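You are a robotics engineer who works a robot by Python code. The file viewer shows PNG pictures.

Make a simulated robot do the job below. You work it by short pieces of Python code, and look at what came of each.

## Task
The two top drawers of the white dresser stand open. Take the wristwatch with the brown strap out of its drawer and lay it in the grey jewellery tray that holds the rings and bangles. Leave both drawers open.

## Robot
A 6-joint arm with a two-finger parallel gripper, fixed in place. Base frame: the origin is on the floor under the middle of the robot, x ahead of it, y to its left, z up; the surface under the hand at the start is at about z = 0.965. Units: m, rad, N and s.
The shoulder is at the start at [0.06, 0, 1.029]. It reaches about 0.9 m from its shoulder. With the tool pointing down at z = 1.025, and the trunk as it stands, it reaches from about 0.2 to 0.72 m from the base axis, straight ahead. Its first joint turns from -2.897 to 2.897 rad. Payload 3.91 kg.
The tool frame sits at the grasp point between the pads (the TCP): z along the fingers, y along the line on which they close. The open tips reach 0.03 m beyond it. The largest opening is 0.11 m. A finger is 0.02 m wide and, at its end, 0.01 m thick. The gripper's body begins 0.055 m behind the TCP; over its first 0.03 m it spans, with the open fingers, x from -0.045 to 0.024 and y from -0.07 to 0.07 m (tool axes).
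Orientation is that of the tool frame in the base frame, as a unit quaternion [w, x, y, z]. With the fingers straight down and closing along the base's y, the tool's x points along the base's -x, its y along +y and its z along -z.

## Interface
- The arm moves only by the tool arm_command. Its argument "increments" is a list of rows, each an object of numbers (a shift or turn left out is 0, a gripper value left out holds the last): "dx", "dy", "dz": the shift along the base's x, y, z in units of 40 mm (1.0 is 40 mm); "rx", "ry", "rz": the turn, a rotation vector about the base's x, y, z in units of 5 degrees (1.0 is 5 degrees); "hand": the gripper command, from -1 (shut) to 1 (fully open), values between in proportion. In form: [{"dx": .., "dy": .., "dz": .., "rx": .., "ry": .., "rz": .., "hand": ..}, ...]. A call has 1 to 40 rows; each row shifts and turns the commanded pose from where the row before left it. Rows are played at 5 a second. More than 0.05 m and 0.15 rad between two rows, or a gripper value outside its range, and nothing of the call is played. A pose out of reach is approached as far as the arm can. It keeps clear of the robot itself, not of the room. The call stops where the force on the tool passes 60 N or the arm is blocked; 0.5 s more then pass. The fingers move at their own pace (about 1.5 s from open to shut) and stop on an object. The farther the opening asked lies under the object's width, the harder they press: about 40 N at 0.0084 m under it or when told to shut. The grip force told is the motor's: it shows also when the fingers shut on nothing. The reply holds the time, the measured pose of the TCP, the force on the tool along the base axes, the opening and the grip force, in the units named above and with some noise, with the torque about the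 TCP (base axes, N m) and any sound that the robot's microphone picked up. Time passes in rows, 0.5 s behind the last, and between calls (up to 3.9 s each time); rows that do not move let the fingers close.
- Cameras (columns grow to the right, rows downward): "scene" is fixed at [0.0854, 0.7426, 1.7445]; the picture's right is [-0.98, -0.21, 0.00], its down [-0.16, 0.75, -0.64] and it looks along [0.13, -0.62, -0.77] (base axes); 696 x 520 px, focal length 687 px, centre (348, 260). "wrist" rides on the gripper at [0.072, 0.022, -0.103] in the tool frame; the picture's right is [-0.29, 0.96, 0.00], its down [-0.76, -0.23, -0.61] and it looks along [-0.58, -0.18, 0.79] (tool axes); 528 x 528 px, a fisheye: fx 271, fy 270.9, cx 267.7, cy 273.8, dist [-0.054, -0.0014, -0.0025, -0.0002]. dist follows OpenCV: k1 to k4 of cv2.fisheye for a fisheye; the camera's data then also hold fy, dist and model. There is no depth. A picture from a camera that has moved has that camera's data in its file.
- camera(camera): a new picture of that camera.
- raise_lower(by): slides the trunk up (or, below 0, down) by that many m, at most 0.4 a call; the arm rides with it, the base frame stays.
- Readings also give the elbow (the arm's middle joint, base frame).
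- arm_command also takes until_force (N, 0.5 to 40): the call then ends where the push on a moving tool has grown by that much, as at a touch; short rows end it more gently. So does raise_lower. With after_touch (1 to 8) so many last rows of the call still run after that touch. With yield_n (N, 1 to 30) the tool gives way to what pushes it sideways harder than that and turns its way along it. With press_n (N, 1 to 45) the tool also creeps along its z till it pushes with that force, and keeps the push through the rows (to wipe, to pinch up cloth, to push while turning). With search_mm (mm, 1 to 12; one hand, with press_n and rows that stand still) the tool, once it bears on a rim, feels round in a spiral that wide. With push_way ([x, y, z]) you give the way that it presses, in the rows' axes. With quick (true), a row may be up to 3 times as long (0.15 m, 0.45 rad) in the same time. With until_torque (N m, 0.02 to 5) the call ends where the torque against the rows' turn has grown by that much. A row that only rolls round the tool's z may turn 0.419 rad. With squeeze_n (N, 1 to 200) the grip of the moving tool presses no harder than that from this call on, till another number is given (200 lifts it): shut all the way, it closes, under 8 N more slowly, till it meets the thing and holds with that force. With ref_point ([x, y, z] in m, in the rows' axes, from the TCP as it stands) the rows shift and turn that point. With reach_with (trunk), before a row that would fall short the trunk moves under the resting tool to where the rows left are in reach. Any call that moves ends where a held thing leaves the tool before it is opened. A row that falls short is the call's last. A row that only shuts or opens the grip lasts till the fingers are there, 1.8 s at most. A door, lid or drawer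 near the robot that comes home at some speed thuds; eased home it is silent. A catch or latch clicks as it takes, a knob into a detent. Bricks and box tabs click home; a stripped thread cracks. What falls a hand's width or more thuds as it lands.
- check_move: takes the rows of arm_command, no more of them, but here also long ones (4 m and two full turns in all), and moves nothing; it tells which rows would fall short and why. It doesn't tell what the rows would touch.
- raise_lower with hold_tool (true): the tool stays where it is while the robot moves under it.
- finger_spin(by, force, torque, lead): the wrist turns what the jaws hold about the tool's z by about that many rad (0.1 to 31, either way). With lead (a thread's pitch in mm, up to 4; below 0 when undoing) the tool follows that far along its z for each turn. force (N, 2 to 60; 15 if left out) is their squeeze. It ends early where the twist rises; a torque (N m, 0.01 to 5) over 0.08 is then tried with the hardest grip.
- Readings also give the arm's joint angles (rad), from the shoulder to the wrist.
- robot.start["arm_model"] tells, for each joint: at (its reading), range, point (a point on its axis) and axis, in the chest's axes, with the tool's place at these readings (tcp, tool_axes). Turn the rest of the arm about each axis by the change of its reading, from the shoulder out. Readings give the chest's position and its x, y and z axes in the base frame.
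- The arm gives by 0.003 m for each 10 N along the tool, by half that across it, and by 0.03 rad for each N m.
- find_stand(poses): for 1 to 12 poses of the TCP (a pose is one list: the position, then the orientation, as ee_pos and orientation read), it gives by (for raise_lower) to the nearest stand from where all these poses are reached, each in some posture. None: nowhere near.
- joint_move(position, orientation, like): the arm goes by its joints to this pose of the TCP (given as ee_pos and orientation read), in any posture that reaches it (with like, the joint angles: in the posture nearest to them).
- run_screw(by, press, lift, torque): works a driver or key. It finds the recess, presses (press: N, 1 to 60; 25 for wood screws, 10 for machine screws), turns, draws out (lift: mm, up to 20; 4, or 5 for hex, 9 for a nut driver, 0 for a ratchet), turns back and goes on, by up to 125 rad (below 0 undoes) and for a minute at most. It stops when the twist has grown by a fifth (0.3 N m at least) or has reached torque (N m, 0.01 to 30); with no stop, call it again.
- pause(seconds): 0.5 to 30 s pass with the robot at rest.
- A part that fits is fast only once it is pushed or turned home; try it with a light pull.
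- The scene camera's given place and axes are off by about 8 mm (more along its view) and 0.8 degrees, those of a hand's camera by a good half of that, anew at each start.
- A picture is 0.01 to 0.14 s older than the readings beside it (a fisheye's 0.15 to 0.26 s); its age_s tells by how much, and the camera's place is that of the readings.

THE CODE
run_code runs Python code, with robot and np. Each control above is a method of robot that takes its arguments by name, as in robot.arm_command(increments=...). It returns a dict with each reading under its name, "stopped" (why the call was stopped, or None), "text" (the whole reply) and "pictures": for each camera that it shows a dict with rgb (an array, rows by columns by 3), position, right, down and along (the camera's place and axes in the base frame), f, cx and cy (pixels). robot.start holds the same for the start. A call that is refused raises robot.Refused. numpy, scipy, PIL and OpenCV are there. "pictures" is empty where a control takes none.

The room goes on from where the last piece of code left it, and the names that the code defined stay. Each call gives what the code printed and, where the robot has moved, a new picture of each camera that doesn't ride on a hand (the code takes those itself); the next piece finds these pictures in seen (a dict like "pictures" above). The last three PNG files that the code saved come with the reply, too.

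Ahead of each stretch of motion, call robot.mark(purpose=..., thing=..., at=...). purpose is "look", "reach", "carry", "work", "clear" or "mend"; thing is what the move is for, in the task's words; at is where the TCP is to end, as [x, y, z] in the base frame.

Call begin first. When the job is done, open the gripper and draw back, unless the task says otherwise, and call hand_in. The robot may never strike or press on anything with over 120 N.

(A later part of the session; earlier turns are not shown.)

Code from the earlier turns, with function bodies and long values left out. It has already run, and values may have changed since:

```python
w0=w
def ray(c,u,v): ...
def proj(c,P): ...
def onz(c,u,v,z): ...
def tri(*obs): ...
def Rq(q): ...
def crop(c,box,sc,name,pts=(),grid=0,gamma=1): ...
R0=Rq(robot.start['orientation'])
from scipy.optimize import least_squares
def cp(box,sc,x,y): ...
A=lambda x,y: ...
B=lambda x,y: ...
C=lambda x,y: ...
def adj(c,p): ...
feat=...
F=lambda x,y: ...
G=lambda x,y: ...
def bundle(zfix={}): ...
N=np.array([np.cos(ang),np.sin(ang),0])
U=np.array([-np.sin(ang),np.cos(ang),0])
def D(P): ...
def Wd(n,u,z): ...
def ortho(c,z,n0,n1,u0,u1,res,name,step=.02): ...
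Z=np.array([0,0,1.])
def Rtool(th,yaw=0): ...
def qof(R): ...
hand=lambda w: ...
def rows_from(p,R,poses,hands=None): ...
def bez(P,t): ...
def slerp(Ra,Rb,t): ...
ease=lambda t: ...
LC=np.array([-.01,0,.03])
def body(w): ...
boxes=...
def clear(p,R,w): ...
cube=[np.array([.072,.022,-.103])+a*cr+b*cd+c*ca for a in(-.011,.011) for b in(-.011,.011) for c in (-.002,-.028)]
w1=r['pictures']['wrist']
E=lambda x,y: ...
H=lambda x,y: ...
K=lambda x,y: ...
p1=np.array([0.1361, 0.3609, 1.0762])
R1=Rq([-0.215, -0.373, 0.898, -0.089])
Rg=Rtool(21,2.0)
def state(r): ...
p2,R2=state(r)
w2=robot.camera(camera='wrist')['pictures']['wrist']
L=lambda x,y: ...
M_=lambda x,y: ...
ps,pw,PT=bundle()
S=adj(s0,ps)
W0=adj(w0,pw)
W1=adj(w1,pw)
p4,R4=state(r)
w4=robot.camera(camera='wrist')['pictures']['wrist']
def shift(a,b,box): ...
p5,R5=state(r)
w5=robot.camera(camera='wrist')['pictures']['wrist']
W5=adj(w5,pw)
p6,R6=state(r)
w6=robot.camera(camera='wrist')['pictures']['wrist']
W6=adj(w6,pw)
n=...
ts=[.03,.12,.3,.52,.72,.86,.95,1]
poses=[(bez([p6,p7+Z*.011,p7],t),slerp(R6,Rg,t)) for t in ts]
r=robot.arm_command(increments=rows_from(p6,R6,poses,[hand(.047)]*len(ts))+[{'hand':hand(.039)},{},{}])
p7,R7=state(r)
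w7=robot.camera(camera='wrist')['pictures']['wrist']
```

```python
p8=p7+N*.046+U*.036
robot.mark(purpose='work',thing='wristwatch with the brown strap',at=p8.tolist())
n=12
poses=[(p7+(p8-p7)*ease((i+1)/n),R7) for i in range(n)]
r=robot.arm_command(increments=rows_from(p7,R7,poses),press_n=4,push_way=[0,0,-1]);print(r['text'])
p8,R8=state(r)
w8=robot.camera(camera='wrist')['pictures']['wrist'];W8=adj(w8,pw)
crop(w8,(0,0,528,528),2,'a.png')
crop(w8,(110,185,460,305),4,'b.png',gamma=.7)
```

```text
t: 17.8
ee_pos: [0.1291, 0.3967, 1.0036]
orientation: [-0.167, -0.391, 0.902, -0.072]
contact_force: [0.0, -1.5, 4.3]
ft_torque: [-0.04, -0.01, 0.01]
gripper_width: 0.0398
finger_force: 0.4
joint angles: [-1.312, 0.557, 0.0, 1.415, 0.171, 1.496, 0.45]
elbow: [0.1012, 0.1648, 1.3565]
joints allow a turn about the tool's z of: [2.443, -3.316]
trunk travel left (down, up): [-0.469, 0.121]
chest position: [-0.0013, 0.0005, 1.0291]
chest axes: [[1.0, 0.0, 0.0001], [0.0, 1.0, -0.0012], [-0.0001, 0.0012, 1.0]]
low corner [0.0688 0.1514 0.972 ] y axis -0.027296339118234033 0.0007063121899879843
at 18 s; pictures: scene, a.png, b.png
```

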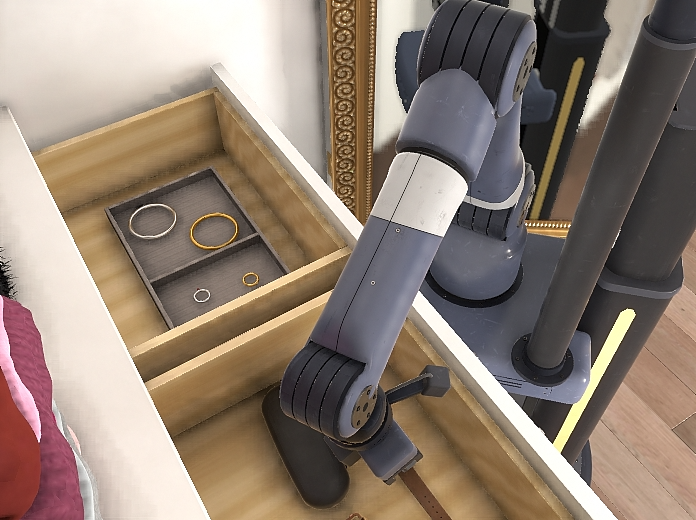

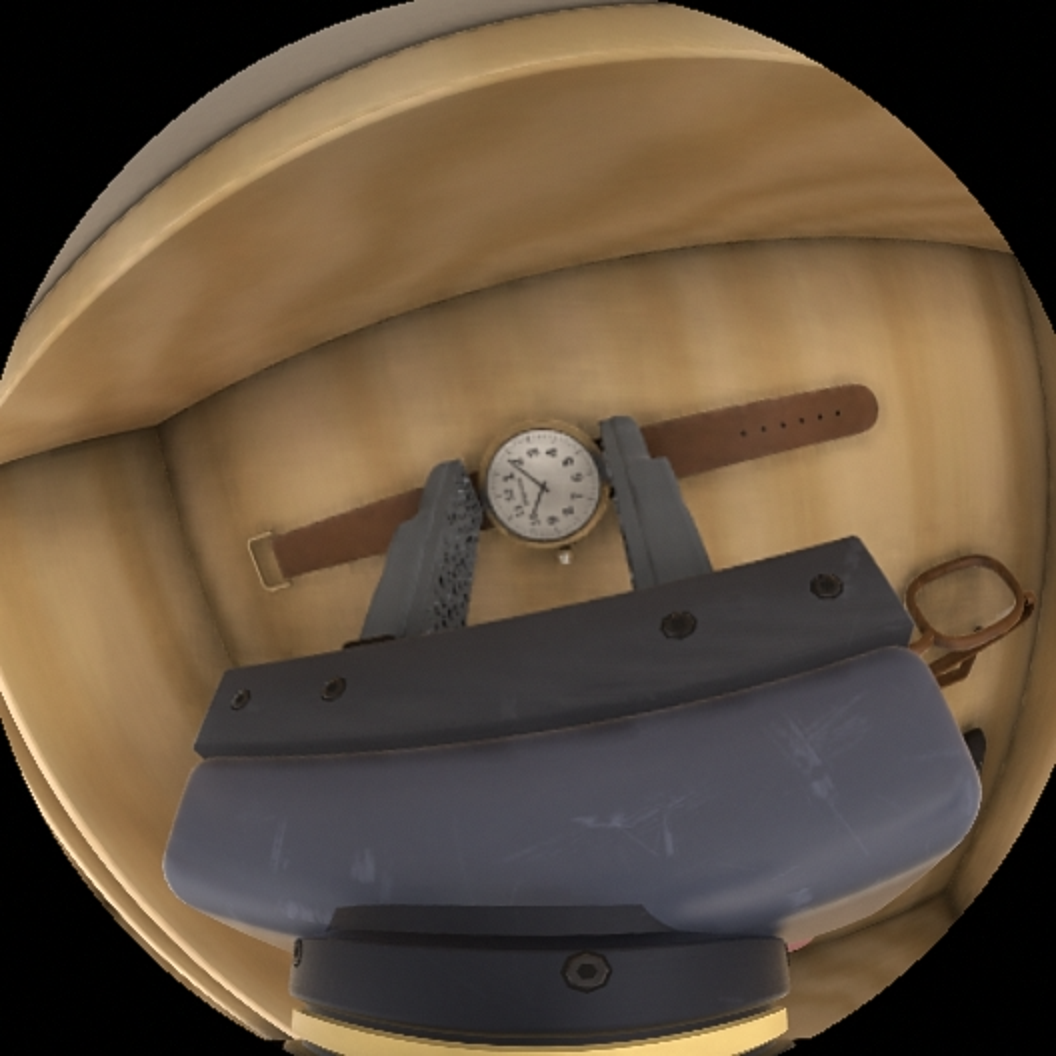

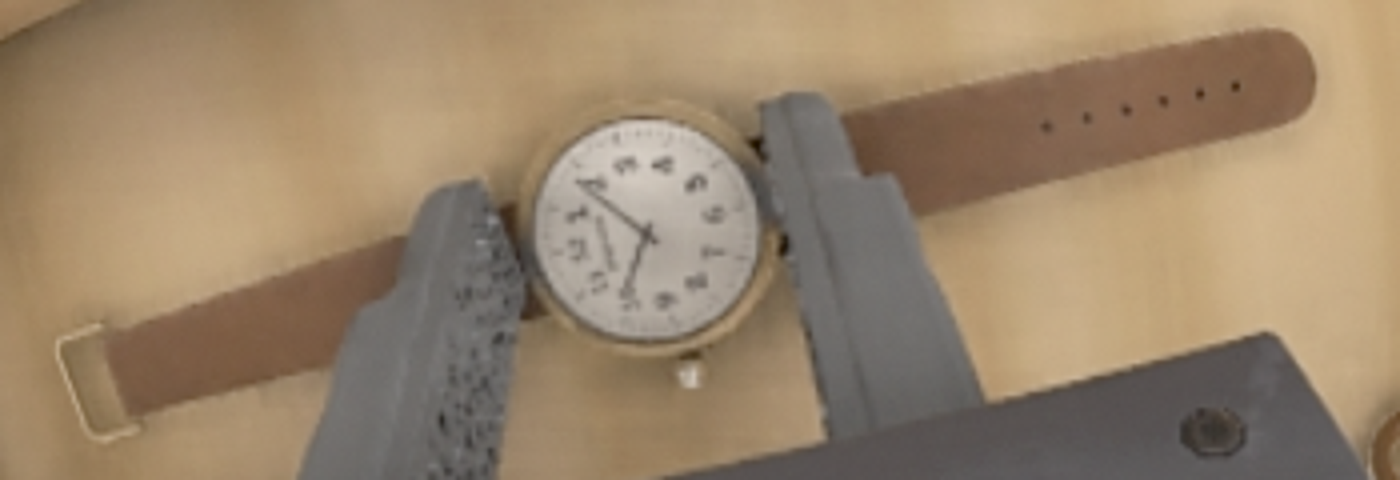

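```python
dial=D(onz(W8,*L(647,231),.9675));cro=D(onz(W8,*L(690,375),.967));h6=D(onz(W8,*L(1236,86),.9625));bk=D(onz(W8,*L(77,390),.9625))
print(dial,cro,h6,bk,np.degrees(np.arctan2(bk[0]-h6[0],h6[1]-bk[1])),'wall',D(onz(W8,275,133,.961)))
def body(w):
    return np.array(cube+[[x,y,z] for x in(-.024,.024) for y in np.linspace(-.058,.058,13) for z in(-.05,-.07,-.085,-.11)]+[[-.045,y,z] for y in(-.025,.025) for z in(-.06,-.085,-.11)]+[[x,s*(w/2+y),z] for x in(-.01,.01) for s in(-1,1) for y,z in((0,.03),(.01,.03),(.016,.012),(.016,-.01),(.016,-.04))])
boxes['case']=((.12,.2),(0,.175),(.9,1.005))
yaw=1.7
Rc=Rtool(0,90+yaw)
pc=Wd(dial[0]+.003,dial[1],.968+.03)
p9=pc+Z*.013
n=16
poses=[]
for i in range(n):
    t=(i+1)/n
    a=ease(np.clip((t-.12)/.8,0,1));b=ease(np.clip((t-.12)/.75,0,1))
    R=Rtool(20.8*(1-b),yaw+90*a)
    tip0=p8+R8@np.array([0,0,.03]);tip1=p9-Z*.03
    tip=tip0+(tip1-tip0)*ease(np.clip((t-.1)/.6,0,1))
    tip[2]=bez([[tip0[2]],[tip0[2]+.04],[tip1[2]+.02],[tip1[2]]],t)[0]
    tip+=N*.004*np.sin(np.pi*t)**2
    poses.append((tip-R@np.array([0,0,.03]),R))
    print(D(tip),clear(*poses[-1],.06))
print(clear(pc,Rc,.06))
rows=rows_from(p8,R8,poses,[hand(.043)]+[hand(.06)]*(n-1))
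print(max(np.linalg.norm([q['rx'],q['ry'],q['rz']])*5 for q in rows))
print(robot.check_move(increments=rows)['text'])
```

```text
[0.063  0.1517 0.9675] [0.0867 0.1528 0.967 ] [0.0588 0.2508 0.9625] [0.0675 0.0372 0.9625] 2.324183027472133 wall [-0.0027  0.1695  0.961 ]
[0.0596 0.1511 0.9825] {'white': 0.049, 'wood': 0.051, 'sides': 0.093, 'top': 0.123, 'case': 0.037}
[0.0601 0.1511 0.9881] {'white': 0.053, 'wood': 0.052, 'sides': 0.093, 'top': 0.122, 'case': 0.039}
[0.0611 0.1512 0.9927] {'white': 0.055, 'wood': 0.051, 'sides': 0.094, 'top': 0.122, 'case': 0.039}
[0.0625 0.1512 0.9961] {'white': 0.056, 'wood': 0.05, 'sides': 0.094, 'top': 0.121, 'case': 0.036}
[0.0641 0.1513 0.9986] {'white': 0.053, 'wood': 0.047, 'sides': 0.096, 'top': 0.123, 'case': 0.031}
[0.0658 0.1514 1.0002] {'white': 0.049, 'wood': 0.043, 'sides': 0.097, 'top': 0.126, 'case': 0.025}
[0.0672 0.1515 1.0009] {'white': 0.045, 'wood': 0.034, 'sides': 0.1, 'top': 0.131, 'case': 0.02}
[0.0683 0.1515 1.0008] {'white': 0.036, 'wood': 0.026, 'sides': 0.103, 'top': 0.132, 'case': 0.016}
[0.069  0.1516 1.    ] {'white': 0.028, 'wood': 0.018, 'sides': 0.107, 'top': 0.134, 'case': 0.013}
[0.0692 0.1516 0.9986] {'white': 0.024, 'wood': 0.013, 'sides': 0.108, 'top': 0.138, 'case': 0.011}
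[0.0688 0.1517 0.9967] {'white': 0.022, 'wood': 0.01, 'sides': 0.096, 'top': 0.142, 'case': 0.01}
[0.068  0.1517 0.9942] {'white': 0.021, 'wood': 0.009, 'sides': 0.087, 'top': 0.145, 'case': 0.009}
[0.0673 0.1517 0.9914] {'white': 0.022, 'wood': 0.01, 'sides': 0.08, 'top': 0.149, 'case': 0.008}
[0.0666 0.1517 0.9882] {'white': 0.022, 'wood': 0.01, 'sides': 0.077, 'top': 0.15, 'case': 0.007}
[0.0662 0.1517 0.9847] {'white': 0.022, 'wood': 0.01, 'sides': 0.075, 'top': 0.15, 'case': 0.008}
[0.066  0.1517 0.981 ] {'white': 0.021, 'wood': 0.009, 'sides': 0.073, 'top': 0.15, 'case': 0.008}
{'white': 0.021, 'wood': 0.009, 'sides': 0.064, 'top': 0.15, 'case': 0.008}
10.825598919026033
every row is in reach
at 18 s; pictures: scene
```

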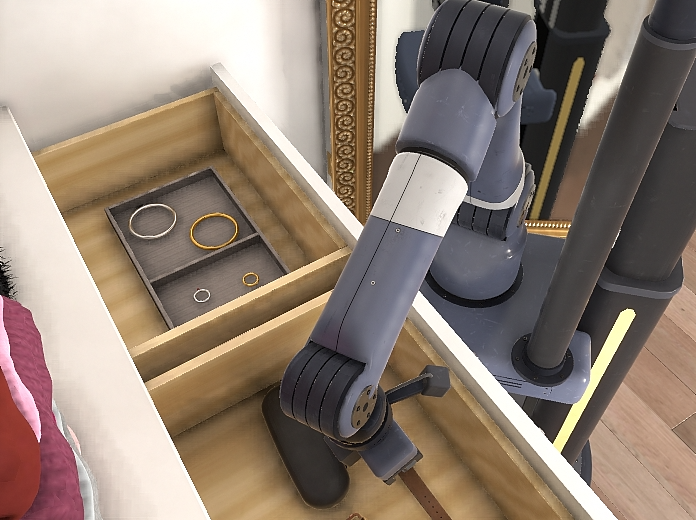

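```python
yaw=2.2
Rc=Rtool(0,90+yaw)
n=20
poses=[]
for i in range(n):
    t=(i+1)/n
    a=ease(np.clip((t-.08)/.86,0,1));b=ease(np.clip((t-.08)/.82,0,1))
    R=Rtool(20.8*(1-b),1.6+(90+yaw-1.6)*a)
    tip=tip0+(tip1-tip0)*ease(np.clip((t-.1)/.6,0,1))
    tip[2]=bez([[tip0[2]],[tip0[2]+.035],[tip1[2]+.015],[tip1[2]]],t)[0]
    tip+=N*.004*np.sin(np.pi*t)**2
    poses.append((tip-R@np.array([0,0,.03]),R))
rows=rows_from(p8,R8,poses,[hand(.044)]+[hand(.06)]*(n-1))
mc=min(min(clear(p,R,.06).values()) for p,R in poses);print(mc,max(np.linalg.norm([q['rx'],q['ry'],q['rz']])*5 for q in rows))
assert mc>.005
robot.mark(purpose='reach',thing='wristwatch with the brown strap',at=pc.tolist())
r=robot.arm_command(increments=rows);print(r['text'])
p9,R9=state(r);print(D(p9),R9[:,2])
w9=robot.camera(camera='wrist')['pictures']['wrist'];W9=adj(w9,pw)
crop(w9,(0,0,528,528),2,'a.png')
crop(w9,(190,190,360,320),7,'b.png',[proj(W9,Wd(*dial)),proj(W9,Wd(*cro))],gamma=.7)
```

```text
0.006 8.10483213391037
t: 22.0
ee_pos: [0.1251, 0.3942, 1.0095]
orientation: [0.001, 0.933, -0.359, 0.002]
contact_force: [0.3, -0.5, -0.2]
ft_torque: [-0.04, 0.01, -0.03]
gripper_width: 0.0599
finger_force: 0.0
joint angles: [-1.407, 0.37, 0.0, 1.621, -0.003, 1.15, -1.0]
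elbow: [0.0745, 0.1025, 1.3799]
joints allow a turn about the tool's z of: [4.014, -1.92]
trunk travel left (down, up): [-0.469, 0.121]
chest position: [-0.0013, 0.0006, 1.0291]
chest axes: [[1.0, 0.0, 0.0001], [0.0, 1.0, -0.0012], [-0.0001, 0.0012, 1.0]]
low corner [0.0651 0.1623 0.9795] y axis -0.9989637655952719 0.00043026891807379617
[0.0656 0.1525 1.0095] [ 0.003  -0.0033 -1.    ]
at 22 s; pictures: scene, a.png, b.png
```

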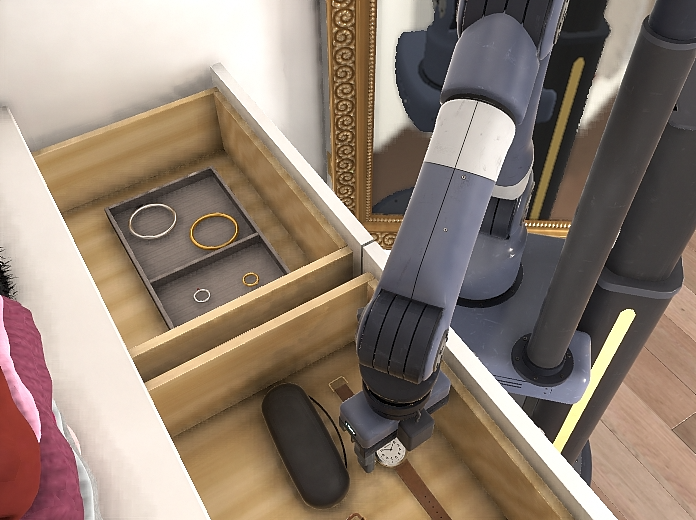

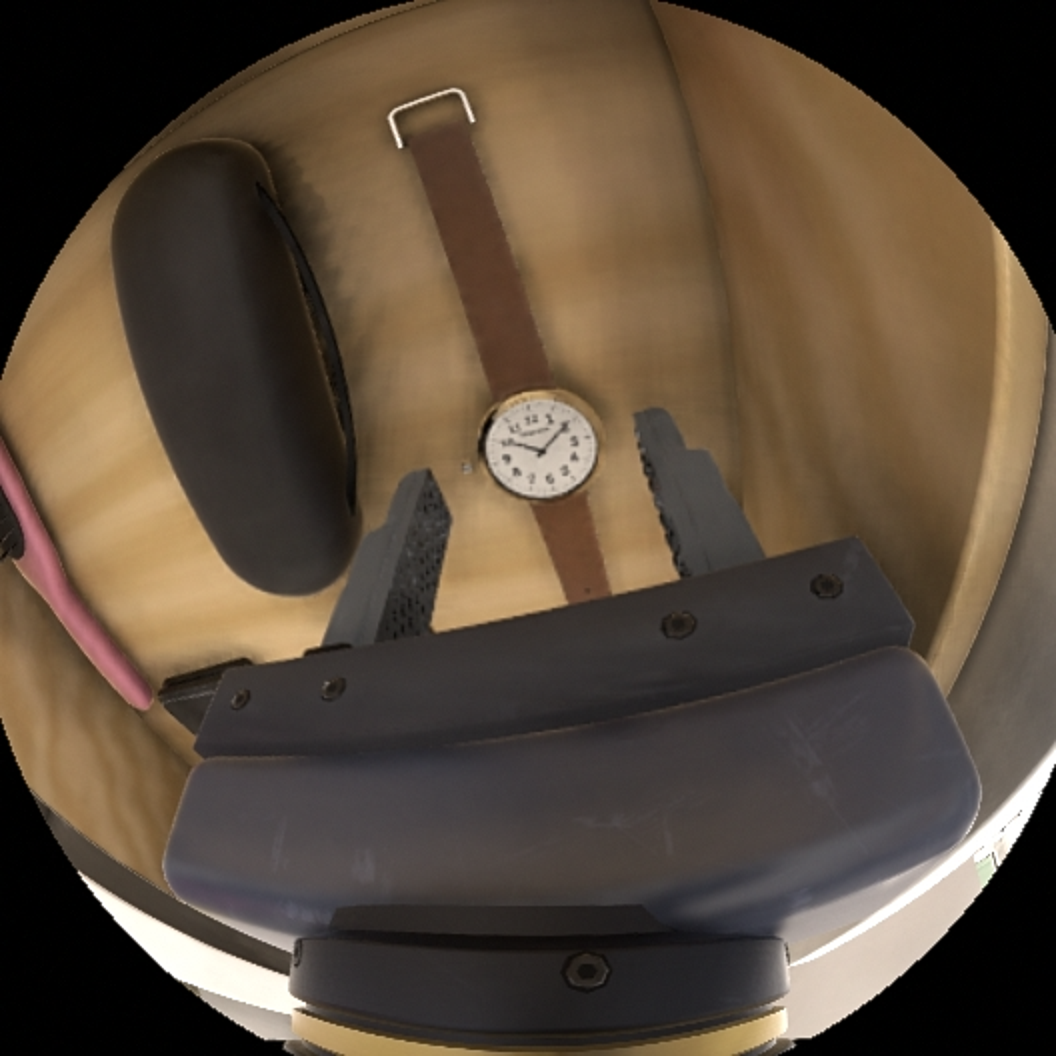

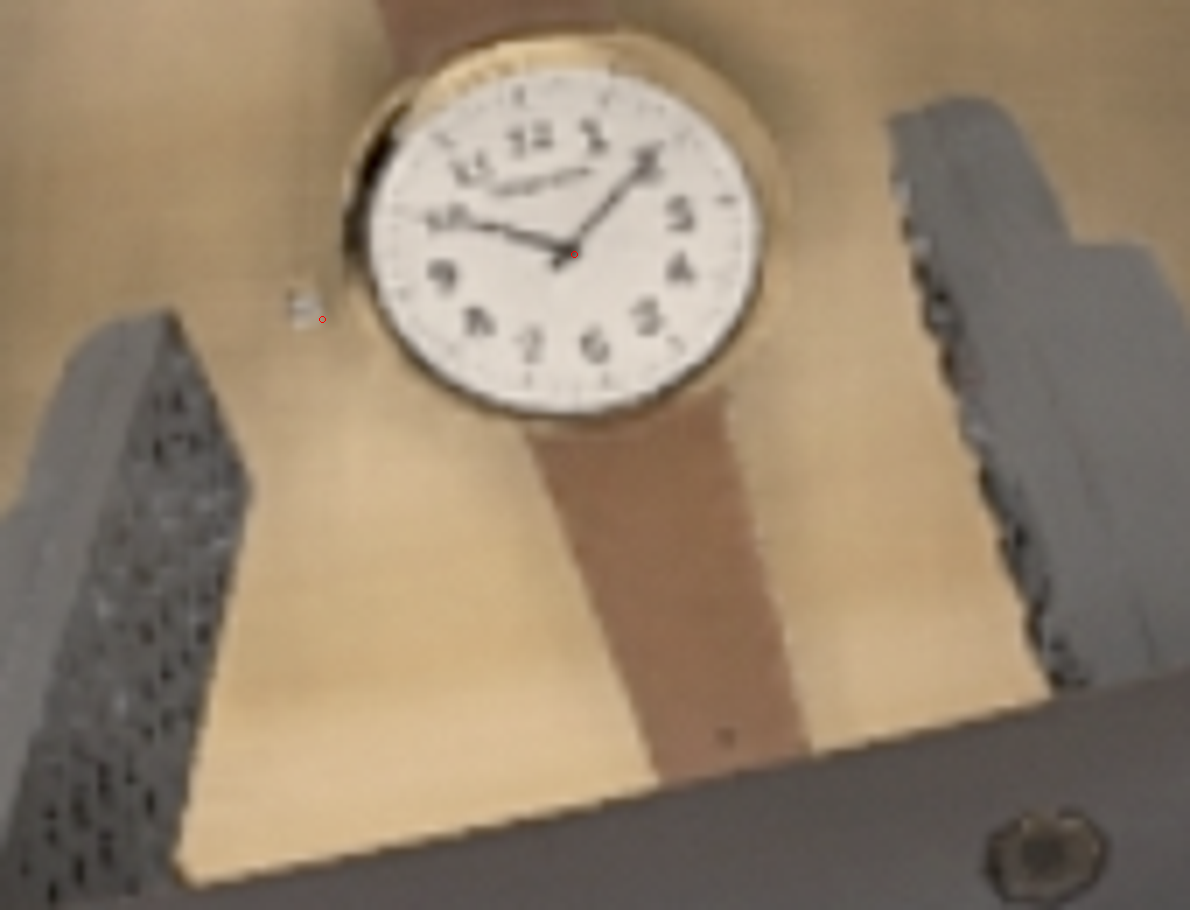

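```python
Q=lambda x,y:cp((190,190),7,x,y)
for a,b in [(L(647,231),Q(567,243)),(L(690,375),Q(304,307)),(L(1048,127),Q(726,736)),(L(77,390),(426/2-.25,98/2-.25))]:
    P,e=tri((W8,*a),(W9,*b));print(D(P),e)
d=N*.0006/.04
rows=[{'dz':-.075,'dx':float(d[0]),'dy':float(d[1])},{'dz':-.1},{'dz':-.075},{'dz':-.04}]+[{'dz':-.025}]*12
r=robot.arm_command(increments=rows,until_force=3.0);print(r['text'])
p10,R10=state(r);print(D(p10))
w10=robot.camera(camera='wrist')['pictures']['wrist'];W10=adj(w10,pw)
crop(w10,(190,190,360,320),7,'b.png',gamma=.8)
```

```text
[0.0635 0.1514 0.9655] [0.0002, 0.0002]
[0.0881 0.1525 0.9642] [0.0005, 0.0005]
[0.0609 0.2166 0.9605] [0.0003, 0.0003]
[0.068  0.0347 0.9595] [0.0001, 0.0001]
t: 24.4
ee_pos: [0.1252, 0.3961, 0.9952]
orientation: [0.0, 0.933, -0.359, 0.002]
contact_force: [-0.8, 0.4, 0.7]
ft_torque: [0.01, 0.02, 0.04]
gripper_width: 0.0599
finger_force: 0.0
joint angles: [-1.41, 0.394, 0.0, 1.637, -0.003, 1.11, -0.997]
elbow: [0.0779, 0.109, 1.3764]
joints allow a turn about the tool's z of: [4.014, -1.92]
trunk travel left (down, up): [-0.469, 0.121]
chest position: [-0.0014, 0.0006, 1.0291]
chest axes: [[1.0, 0.0, 0.0002], [0.0, 1.0, -0.0013], [-0.0002, 0.0013, 1.0]]
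stopped in row 10: the force on the tool changed by as much as was asked; the commanded pose now lies on the row's line, as far along as the tool got
low corner [0.0666 0.1636 0.9652] y axis -0.9989626610882787 -0.001436899499086428
[0.067  0.1538 0.9952]
at 24 s; pictures: scene, b.png
```

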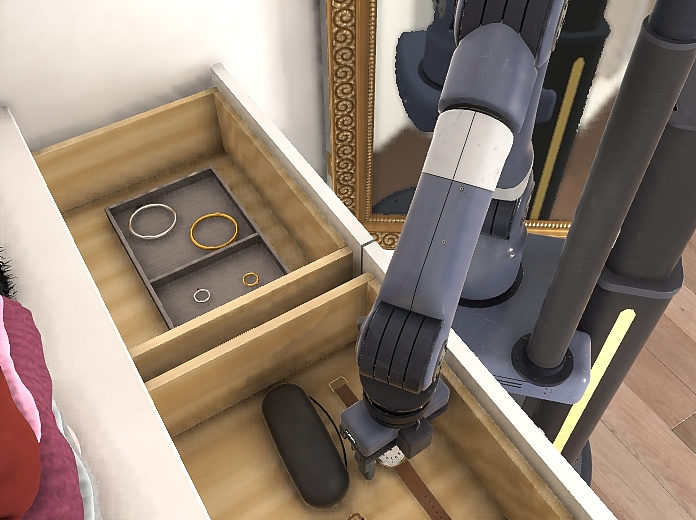

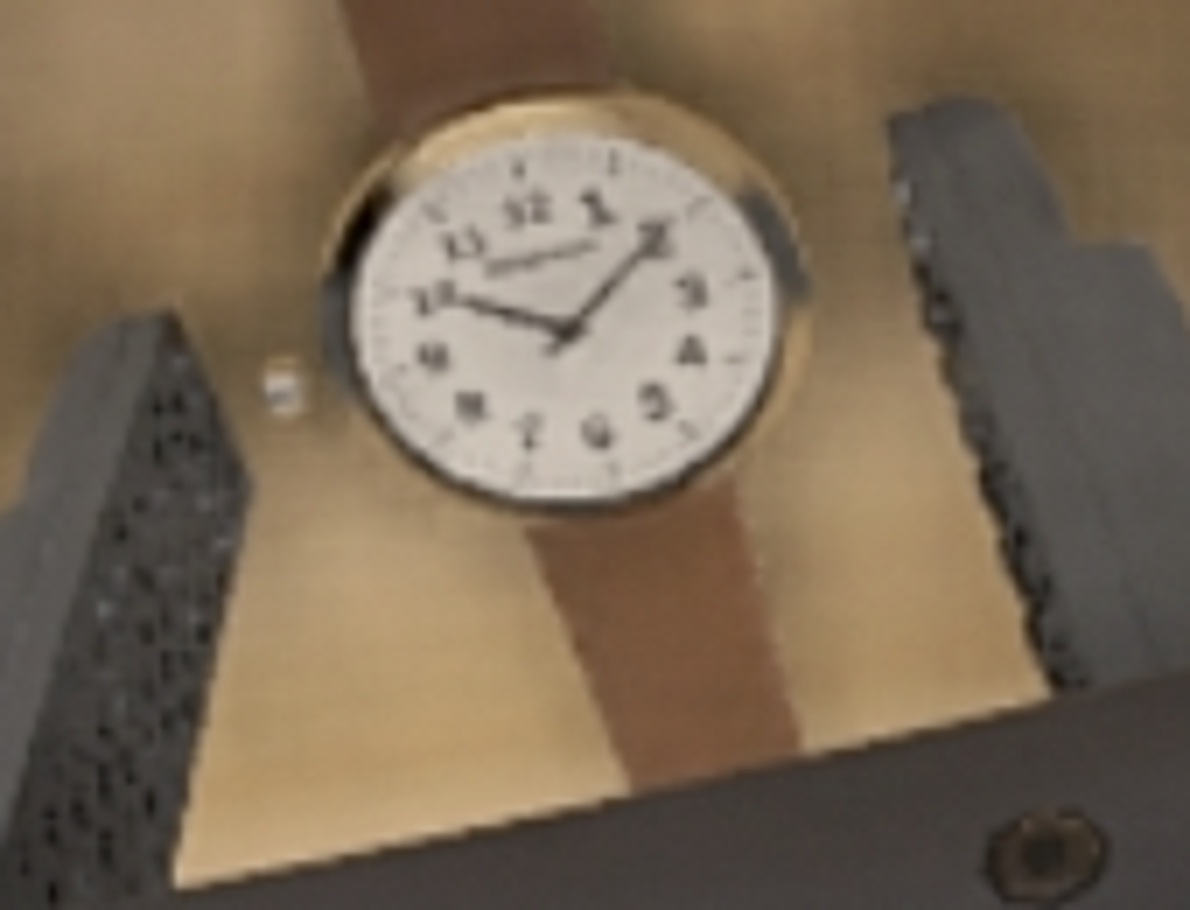

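```python
r=robot.arm_command(increments=[{'hand':-1},{},{}],squeeze_n=15);print(r['text'])
p11,R11=state(r)
w11=robot.camera(camera='wrist')['pictures']['wrist'];W11=adj(w11,pw)
crop(w11,(190,190,360,320),7,'b.png',gamma=.8)
```

```text
t: 26.9
ee_pos: [0.1257, 0.3962, 0.9952]
orientation: [0.0, 0.933, -0.359, 0.002]
contact_force: [-0.5, 0.0, 1.4]
mean force: [0.06, 0.07, 1.08]
ft_torque: [-0.03, 0.02, -0.02]
gripper_width: 0.0387
finger_force: 12.2
joint angles: [-1.408, 0.394, 0.0, 1.637, -0.002, 1.11, -0.998]
elbow: [0.0779, 0.109, 1.3764]
joints allow a turn about the tool's z of: [4.014, -1.92]
trunk travel left (down, up): [-0.469, 0.121]
chest position: [-0.0014, 0.0006, 1.0291]
chest axes: [[1.0, 0.0, 0.0002], [0.0, 1.0, -0.0012], [-0.0002, 0.0012, 1.0]]
low corner [0.067  0.1634 0.9652] y axis -0.9989626610882787 -0.001436899499086428
at 27 s; pictures: scene, b.png
```

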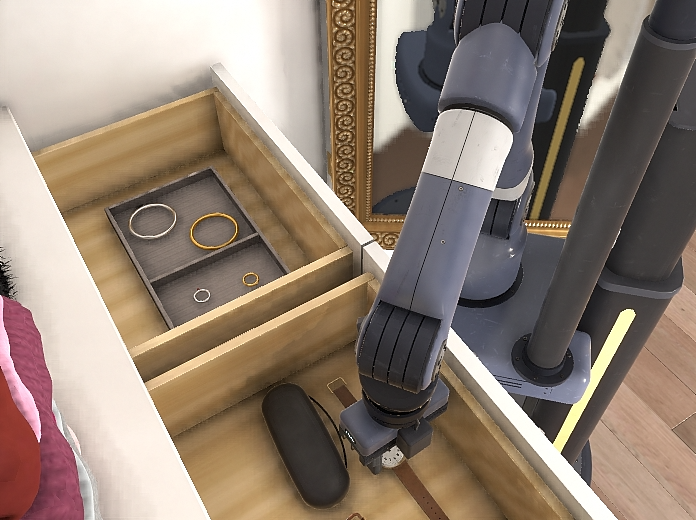

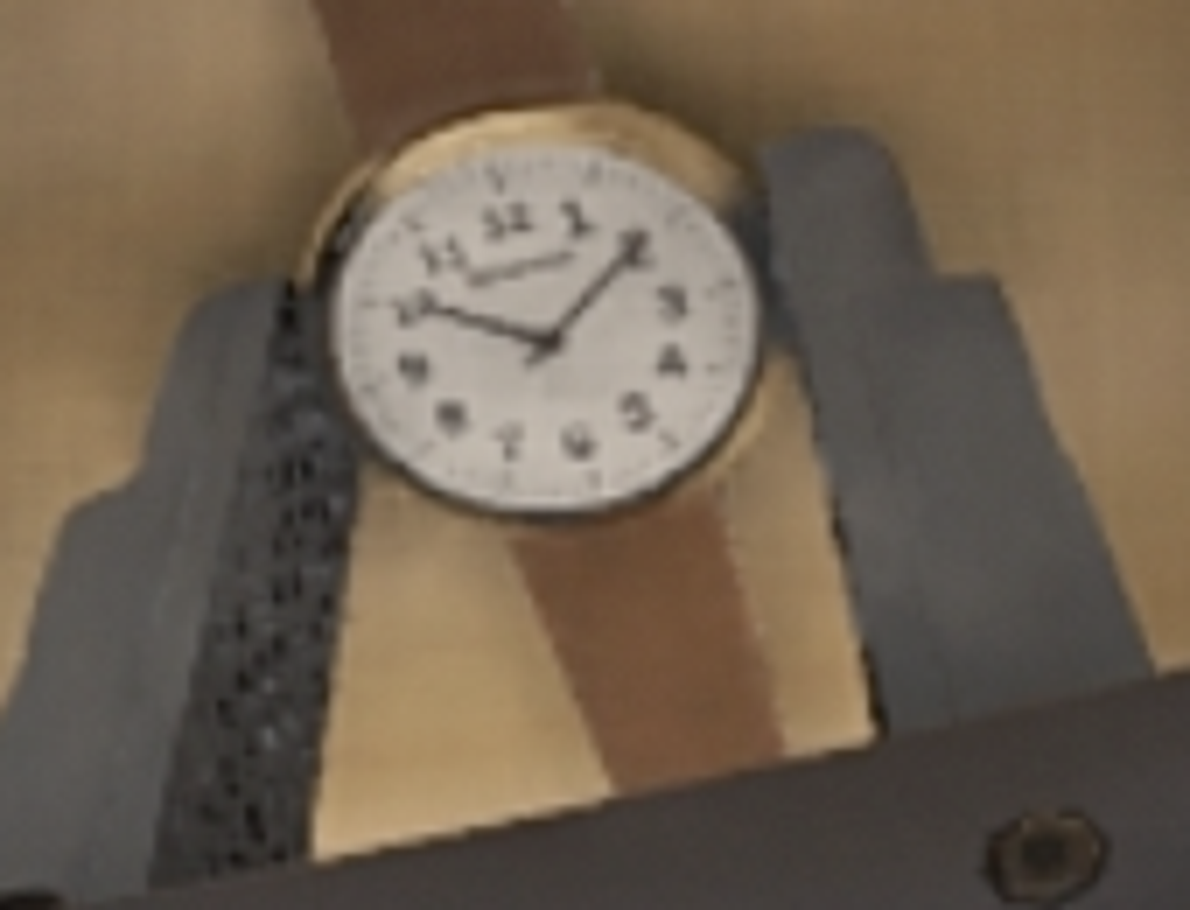

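```python
p12=p11+Z*.075+N*.008
n=8
poses=[(bez([p11,p11+Z*.025,p12],ease((i+1)/n)),R11) for i in range(n)]
robot.mark(purpose='carry',thing='wristwatch with the brown strap',at=Wd(.14,-.27,1.01).tolist())
r=robot.arm_command(increments=rows_from(p11,R11,poses));print(r['text'])
p12,R12=state(r)
w12=robot.camera(camera='wrist')['pictures']['wrist'];W12=adj(w12,pw)
crop(w12,(0,0,528,528),2,'a.png')
crop(w11,(0,0,528,528),2,'b.png')
```

```text
t: 29.1
ee_pos: [0.132, 0.3999, 1.0712]
orientation: [0.001, 0.933, -0.359, 0.002]
contact_force: [-0.2, 0.5, -0.6]
ft_torque: [0.03, -0.03, 0.03]
gripper_width: 0.0291
finger_force: 0.1
joint angles: [-1.395, 0.319, 0.0, 1.489, -0.003, 1.333, -1.014]
elbow: [0.0766, 0.0832, 1.3829]
joints allow a turn about the tool's z of: [4.014, -1.92]
trunk travel left (down, up): [-0.469, 0.121]
chest position: [-0.0013, 0.0006, 1.0291]
chest axes: [[1.0, 0.0, 0.0001], [0.0, 1.0, -0.0013], [-0.0001, 0.0013, 1.0]]
stopped in row 8: the held thing left the tool; the commanded pose is now the measured one
low corner [0.0741 0.1615 1.0412] y axis -0.9989637655952719 0.00043026891807379617
at 29 s; pictures: scene, a.png, b.png
```

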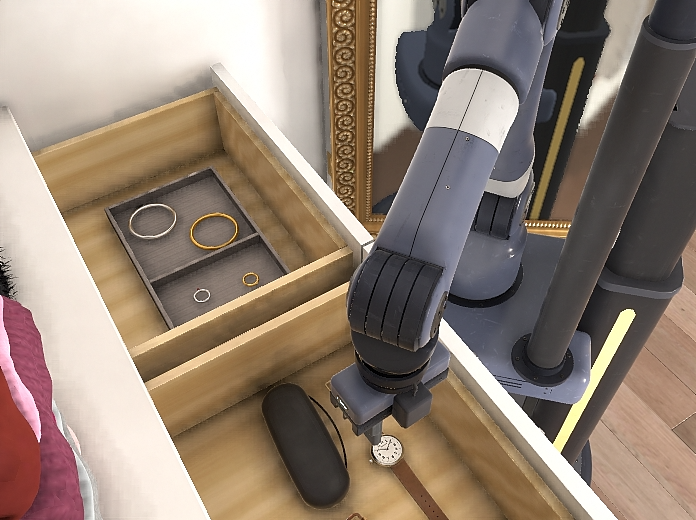

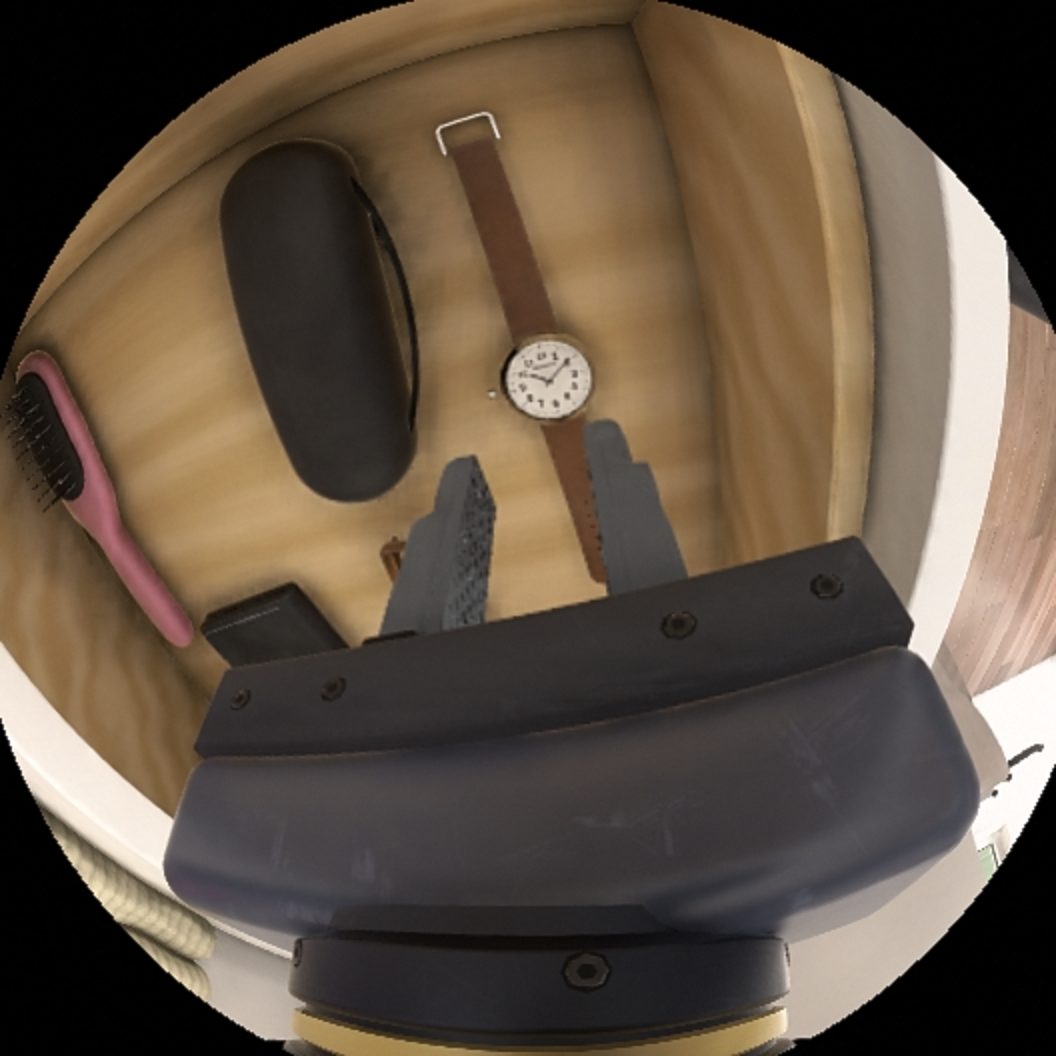

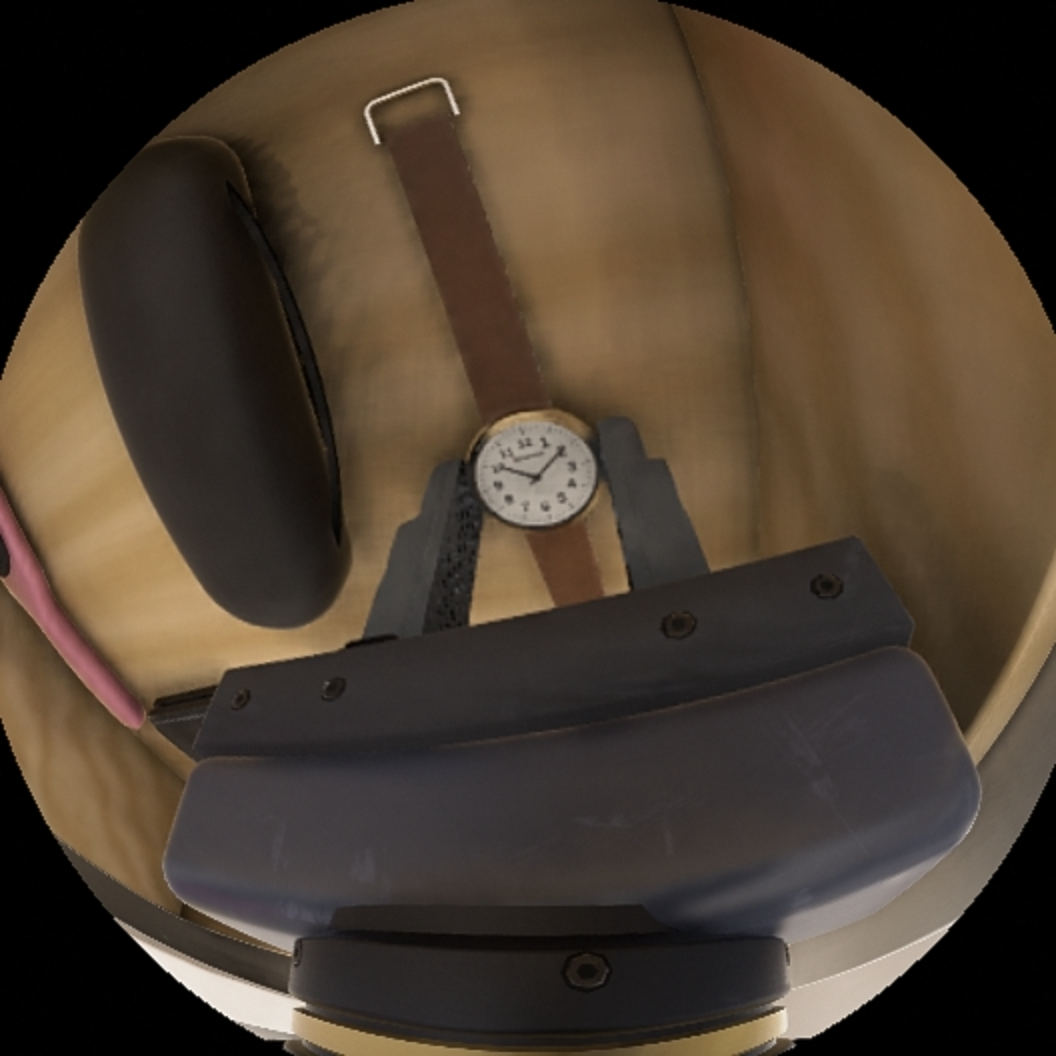

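```python
print('dial now',D(onz(W12,549/2-.25,379/2-.25,.9655)),'in grip',D(onz(W11,*Q(547,337),.9655)),'before',D(onz(W10,*Q(566,325),.9655)))
# fingertip corners in the camera's own frame, from the known openings
def toolcam(W,R):
    c=dict(W);c['position']=np.zeros(3)
    for k in('right','down','along'): c[k]=R.T@W[k]
    return c
T=toolcam(W0,R0)
def sh(y): c=dict(T);c['position']=np.array([0,-y,0.]);return c
left=[(.1099,G(232,285)),(.056,E(388,366)),(.0599,Q(175,310)),(.0387,Q(300,281))]
leftfar=[(.1099,G(273,360)),(.056,E(444,488)),(.0599,Q(252,485)),(.052,M_(294,605))]
right=[(.1099,G(774,140)),(.056,E(866,237)),(.0599,Q(889,120)),(.0387,Q(762,148)),(.0398,L(759,104))]
for nm,l,s in(('L',left,-1),('Lfar',leftfar,-1),('R',right,1)):
    print(nm,*tri(*[(sh(s*w/2),*uv) for w,uv in l]))
print('both',*tri(*([(sh(-w/2),*uv) for w,uv in left]+[(sh(w/2),*uv) for w,uv in right])))
print('cam at grip',D(W11['position']),D(w11['position']))
for a,b in [(Q(567,243),Q(566,325))]: print(D(tri((W9,*a),(W10,*b))[0]))
crop(seen['scene'],(345,405,450,520),9,'a.png')
crop(w12,(225,150,335,300),8,'b.png')
crop(w0,(130,230,210,330),10,'c.png',gamma=.7)
```

```text
dial now [0.0676 0.1517 0.9655] in grip [0.0671 0.154  0.9655] before [0.0658 0.1553 0.9655]
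L [-0.062  -0.0197  0.1315] [0.0005, 0.0003, 0.0, 0.0006]
Lfar [-0.0815 -0.0208  0.1343] [0.001, 0.0005, 0.0002, 0.0007]
R [-0.0654 -0.0208  0.1398] [0.0006, 0.0001, 0.0003, 0.0002, 0.0002]
both [-0.0635 -0.0211  0.1352] [0.0006, 0.0002, 0.0003, 0.001, 0.0011, 0.0003, 0.0001, 0.0004, 0.0004]
cam at grip [0.0485 0.0786 1.1004] [0.0484 0.0799 1.0981]
[0.0557 0.1135 1.0414]
at 29 s; pictures: a.png, b.png, c.png
```

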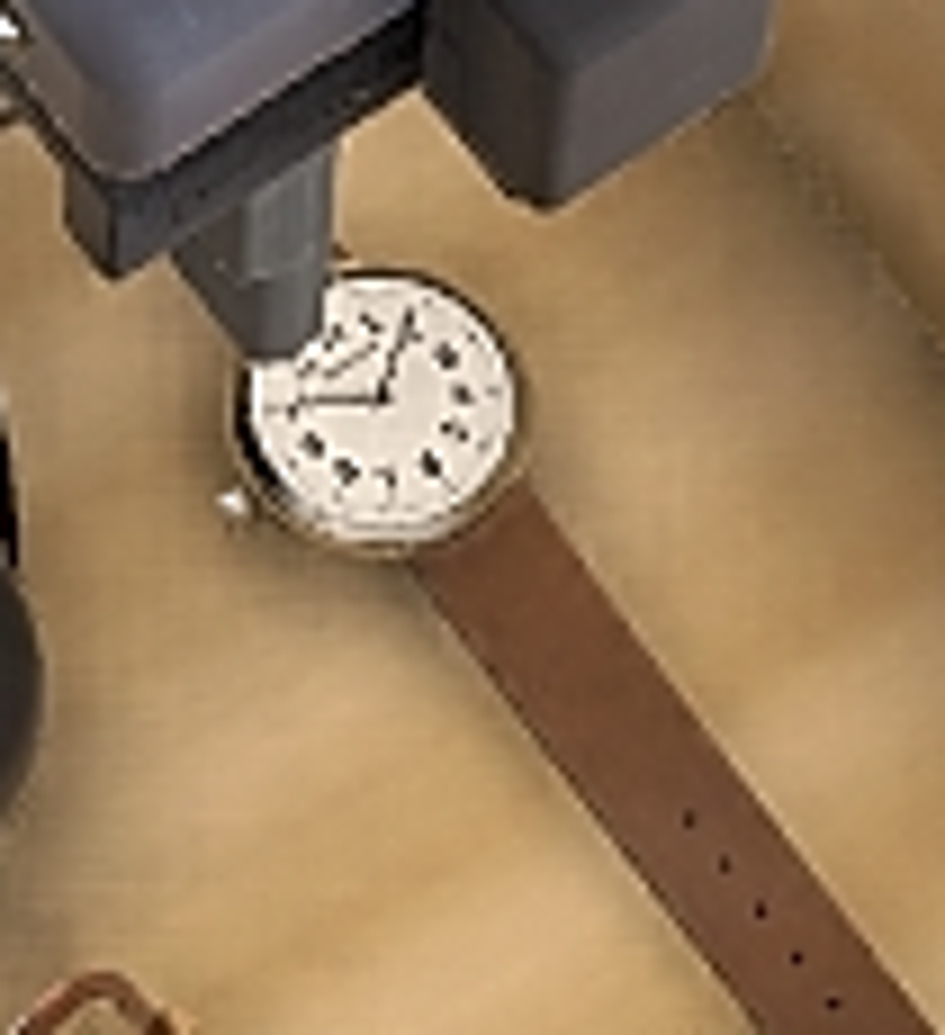

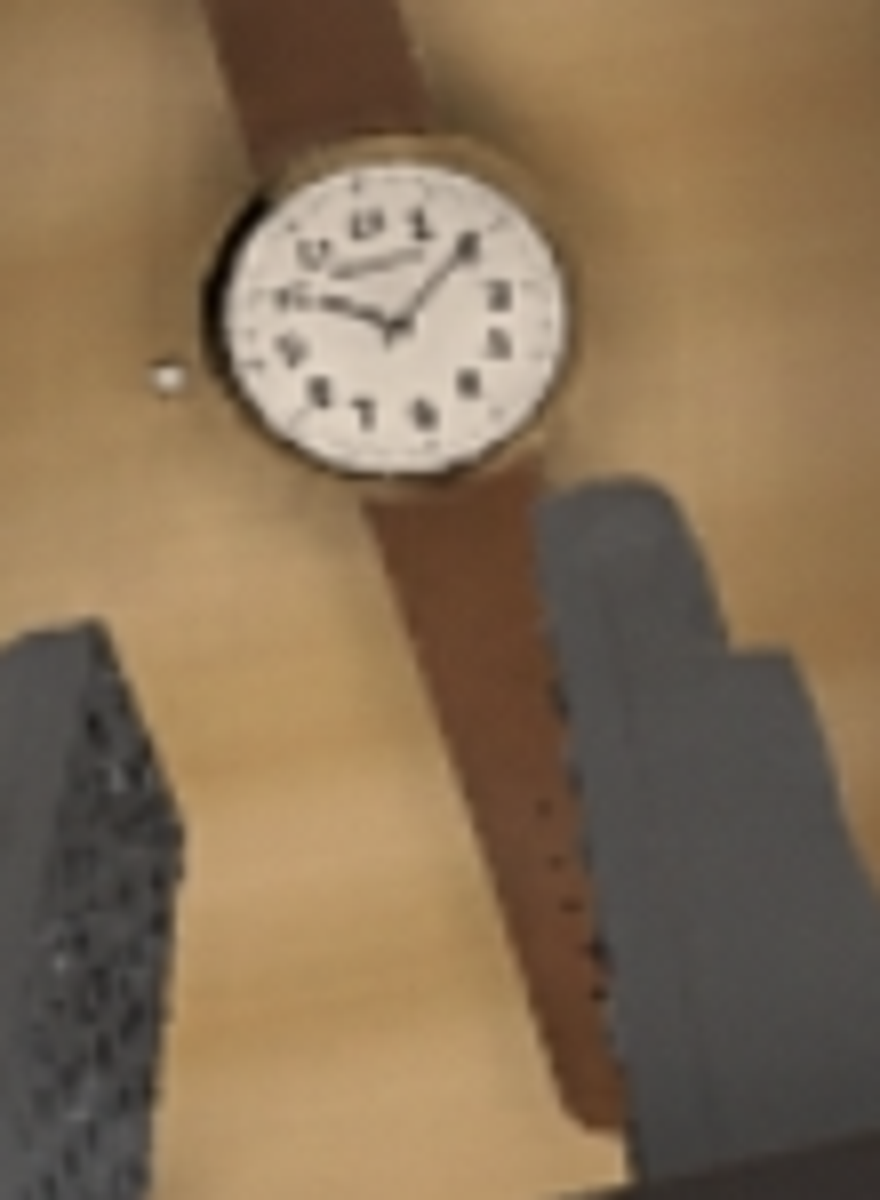

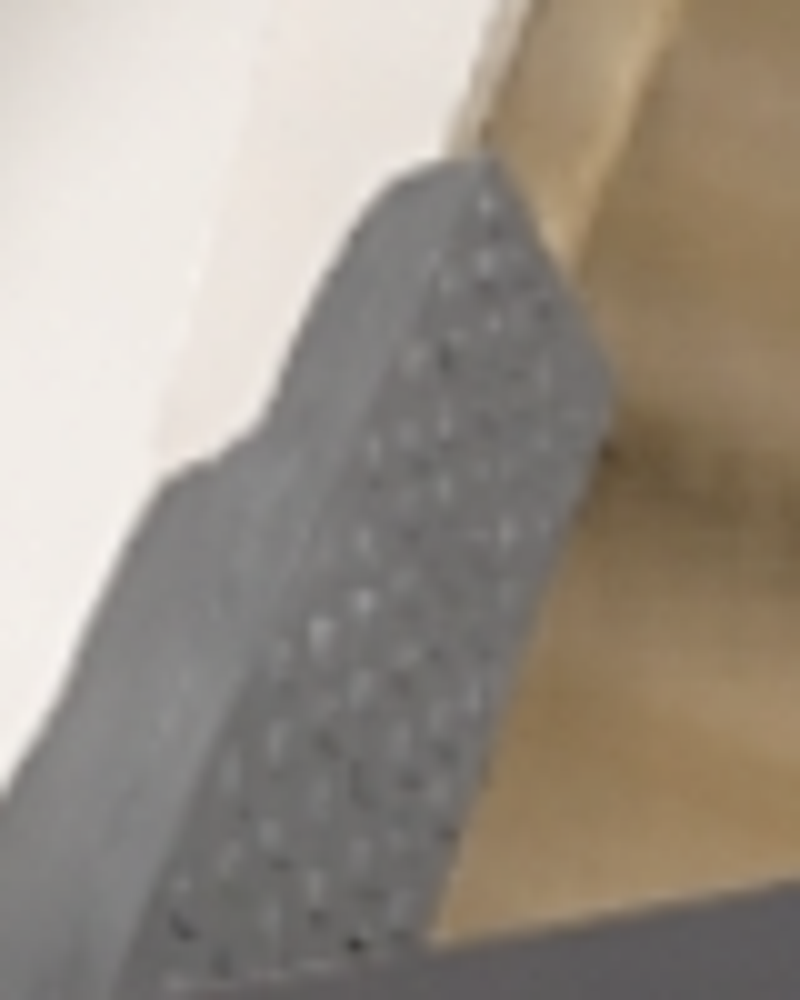

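```python
from scipy.ndimage import map_coordinates,gaussian_filter1d
def dialfit(w,c,r0):
    g=w['rgb'][...,2].astype(float);pts=[]
    for a in np.linspace(0,2*np.pi,120,endpoint=False):
        rr=np.arange(r0*.78,r0*1.15,.1)
        v=map_coordinates(g,[c[1]+rr*np.sin(a),c[0]+rr*np.cos(a)],order=3)
        dv=np.gradient(gaussian_filter1d(v,3));i=dv.argmin()
        pts.append((c[0]+rr[i]*np.cos(a),c[1]+rr[i]*np.sin(a)))
    W=adj(w,pw);ds=np.array([ray(W,*p)[1] for p in pts]);xy=ds[:,:2]/-ds[:,2:]
    o=least_squares(lambda x:np.linalg.norm(xy-x[:2],axis=1)-x[2],[*xy.mean(0),.1],loss='cauchy',f_scale=.001)
    return o.x,np.median(abs(o.fun)),W
out={}
for nm,w,c,r0,R in [('w1',w1,feat['dial']['w1'],19.3,R1),('w2',w2,feat['dial']['w2'],27.5,R2),('w4',w4,L(663,234),28,R4),('w5',w5,L(645,226),28,R5),('w8',w8,L(647,231),28,R8),('w9',w9,Q(567,243),27,R9),('w10',w10,Q(566,318),29,R10),('w11',w11,Q(547,330),29,R11),('w12',w12,(274,189.3),20.7,R12)]:
    x,e,W=dialfit(w,c,r0);out[nm]=(x,W,R)
for rad in(.0168,.0172):
  for nm,(x,W,R) in out.items():
    h=rad/x[2];P=np.array([x[0]*h,x[1]*h,-h]);tipz=(R@np.array([-.0815,-.021,.135]))[2]
    print(rad,nm,'dial',D(W['position']+P),'above low tip %.4f'%(-h-tipz),'tool',R.T@P-np.array([-.0725,-.021,.135]))
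```

```text
0.0168 w1 dial [0.0186 0.1167 0.9707] above low tip -0.0761 tool [-0.0214 -0.0053  0.079 ]
0.0168 w2 dial [0.0187 0.1162 0.9667] above low tip -0.0078 tool [-0.0108  0.      0.0077]
0.0168 w4 dial [0.0197 0.1175 0.9686] above low tip -0.0041 tool [-0.0093  0.0017  0.0043]
0.0168 w5 dial [0.0197 0.1152 0.9688] above low tip -0.0044 tool [-0.0078 -0.0007  0.0052]
0.0168 w8 dial [0.0631 0.1515 0.9675] above low tip -0.0038 tool [-0.0084 -0.001   0.0043]
0.0168 w9 dial [0.0637 0.1502 0.9684] above low tip -0.0114 tool [-0.0007  0.0007  0.0115]
0.0168 w10 dial [0.0655 0.1534 0.9691] above low tip 0.0044 tool [ 0.0004  0.0014 -0.0043]
0.0168 w11 dial [0.0667 0.1517 0.9696] above low tip 0.0044 tool [-0.0002 -0.0003 -0.0044]
0.0168 w12 dial [0.0677 0.1502 0.9706] above low tip -0.0699 tool [-0.0001  0.005   0.0699]
0.0172 w1 dial [0.0183 0.1161 0.9652] above low tip -0.0816 tool [-0.0237 -0.0059  0.0841]
0.0172 w2 dial [0.0194 0.1157 0.9628] above low tip -0.0117 tool [-0.0127 -0.0005  0.0111]
0.0172 w4 dial [0.0204 0.1171 0.9648] above low tip -0.0079 tool [-0.0112  0.0012  0.0076]
0.0172 w5 dial [0.0203 0.1147 0.965 ] above low tip -0.0082 tool [-0.0097 -0.0012  0.0085]
0.0172 w8 dial [0.0637 0.151  0.9637] above low tip -0.0076 tool [-0.0104 -0.0016  0.0076]
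0.0172 w9 dial [0.0641 0.152  0.9649] above low tip -0.0149 tool [-0.0024  0.0002  0.015 ]
0.0172 w10 dial [0.0659 0.1551 0.966 ] above low tip 0.0013 tool [-0.0013  0.0009 -0.0012]
0.0172 w11 dial [0.0671 0.1534 0.9665] above low tip 0.0013 tool [-0.0019 -0.0008 -0.0013]
0.0172 w12 dial [0.068  0.1519 0.9657] above low tip -0.0748 tool [-0.0018  0.0046  0.0748]
at 29 s; pictures: none, as the robot has not moved
```

```python
p13=Wd(.068,.151,.9945)
robot.mark(purpose='mend',thing='wristwatch with the brown strap',at=p13.tolist())
ts=[.04,.16,.34,.54,.71,.84,.92,.962,.985,1]
poses=[(bez([p12,p13+Z*.04,p13],t),slerp(R12,Rc,t)) for t in ts]
r=robot.arm_command(increments=rows_from(p12,R12,poses,[hand(.058)]*len(ts)));print(r['text'])
p13,R13=state(r);print(D(p13))
w13=robot.camera(camera='wrist')['pictures']['wrist']
def dialtool(w,R,c=(268,237),r0=29,rad=.0168):
    x,e,W=dialfit(w,c,r0);h=rad/x[2];P=np.array([x[0]*h,x[1]*h,-h]);return R.T@P-np.array([-.0725,-.021,.135]),round(e,5)
print(dialtool(w13,R13))
crop(w13,(190,190,360,320),7,'b.png',gamma=.8)
```

```text
t: 31.6
ee_pos: [0.1279, 0.3942, 0.9941]
orientation: [0.0, 0.932, -0.363, 0.0]
contact_force: [0.3, -0.6, 4.4]
ft_torque: [-0.1, 0.07, 0.0]
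gripper_width: 0.0578
finger_force: 0.1
joint angles: [-1.4, 0.393, 0.0, 1.639, 0.0, 1.108, -1.0]
elbow: [0.0816, 0.1091, 1.3781]
joints allow a turn about the tool's z of: [4.014, -1.92]
trunk travel left (down, up): [-0.469, 0.121]
chest position: [-0.0014, 0.0005, 1.0292]
chest axes: [[1.0, 0.0, 0.0002], [0.0, 1.0, -0.0011], [-0.0002, 0.0011, 1.0]]
low corner [0.0672 0.1605 0.9641] y axis -0.9993027848783034 0.0
[0.0676 0.1505 0.9941]
(array([ 0.0001, -0.0005, -0.0045]), np.float64(0.00097))
at 32 s; pictures: scene, b.png
```

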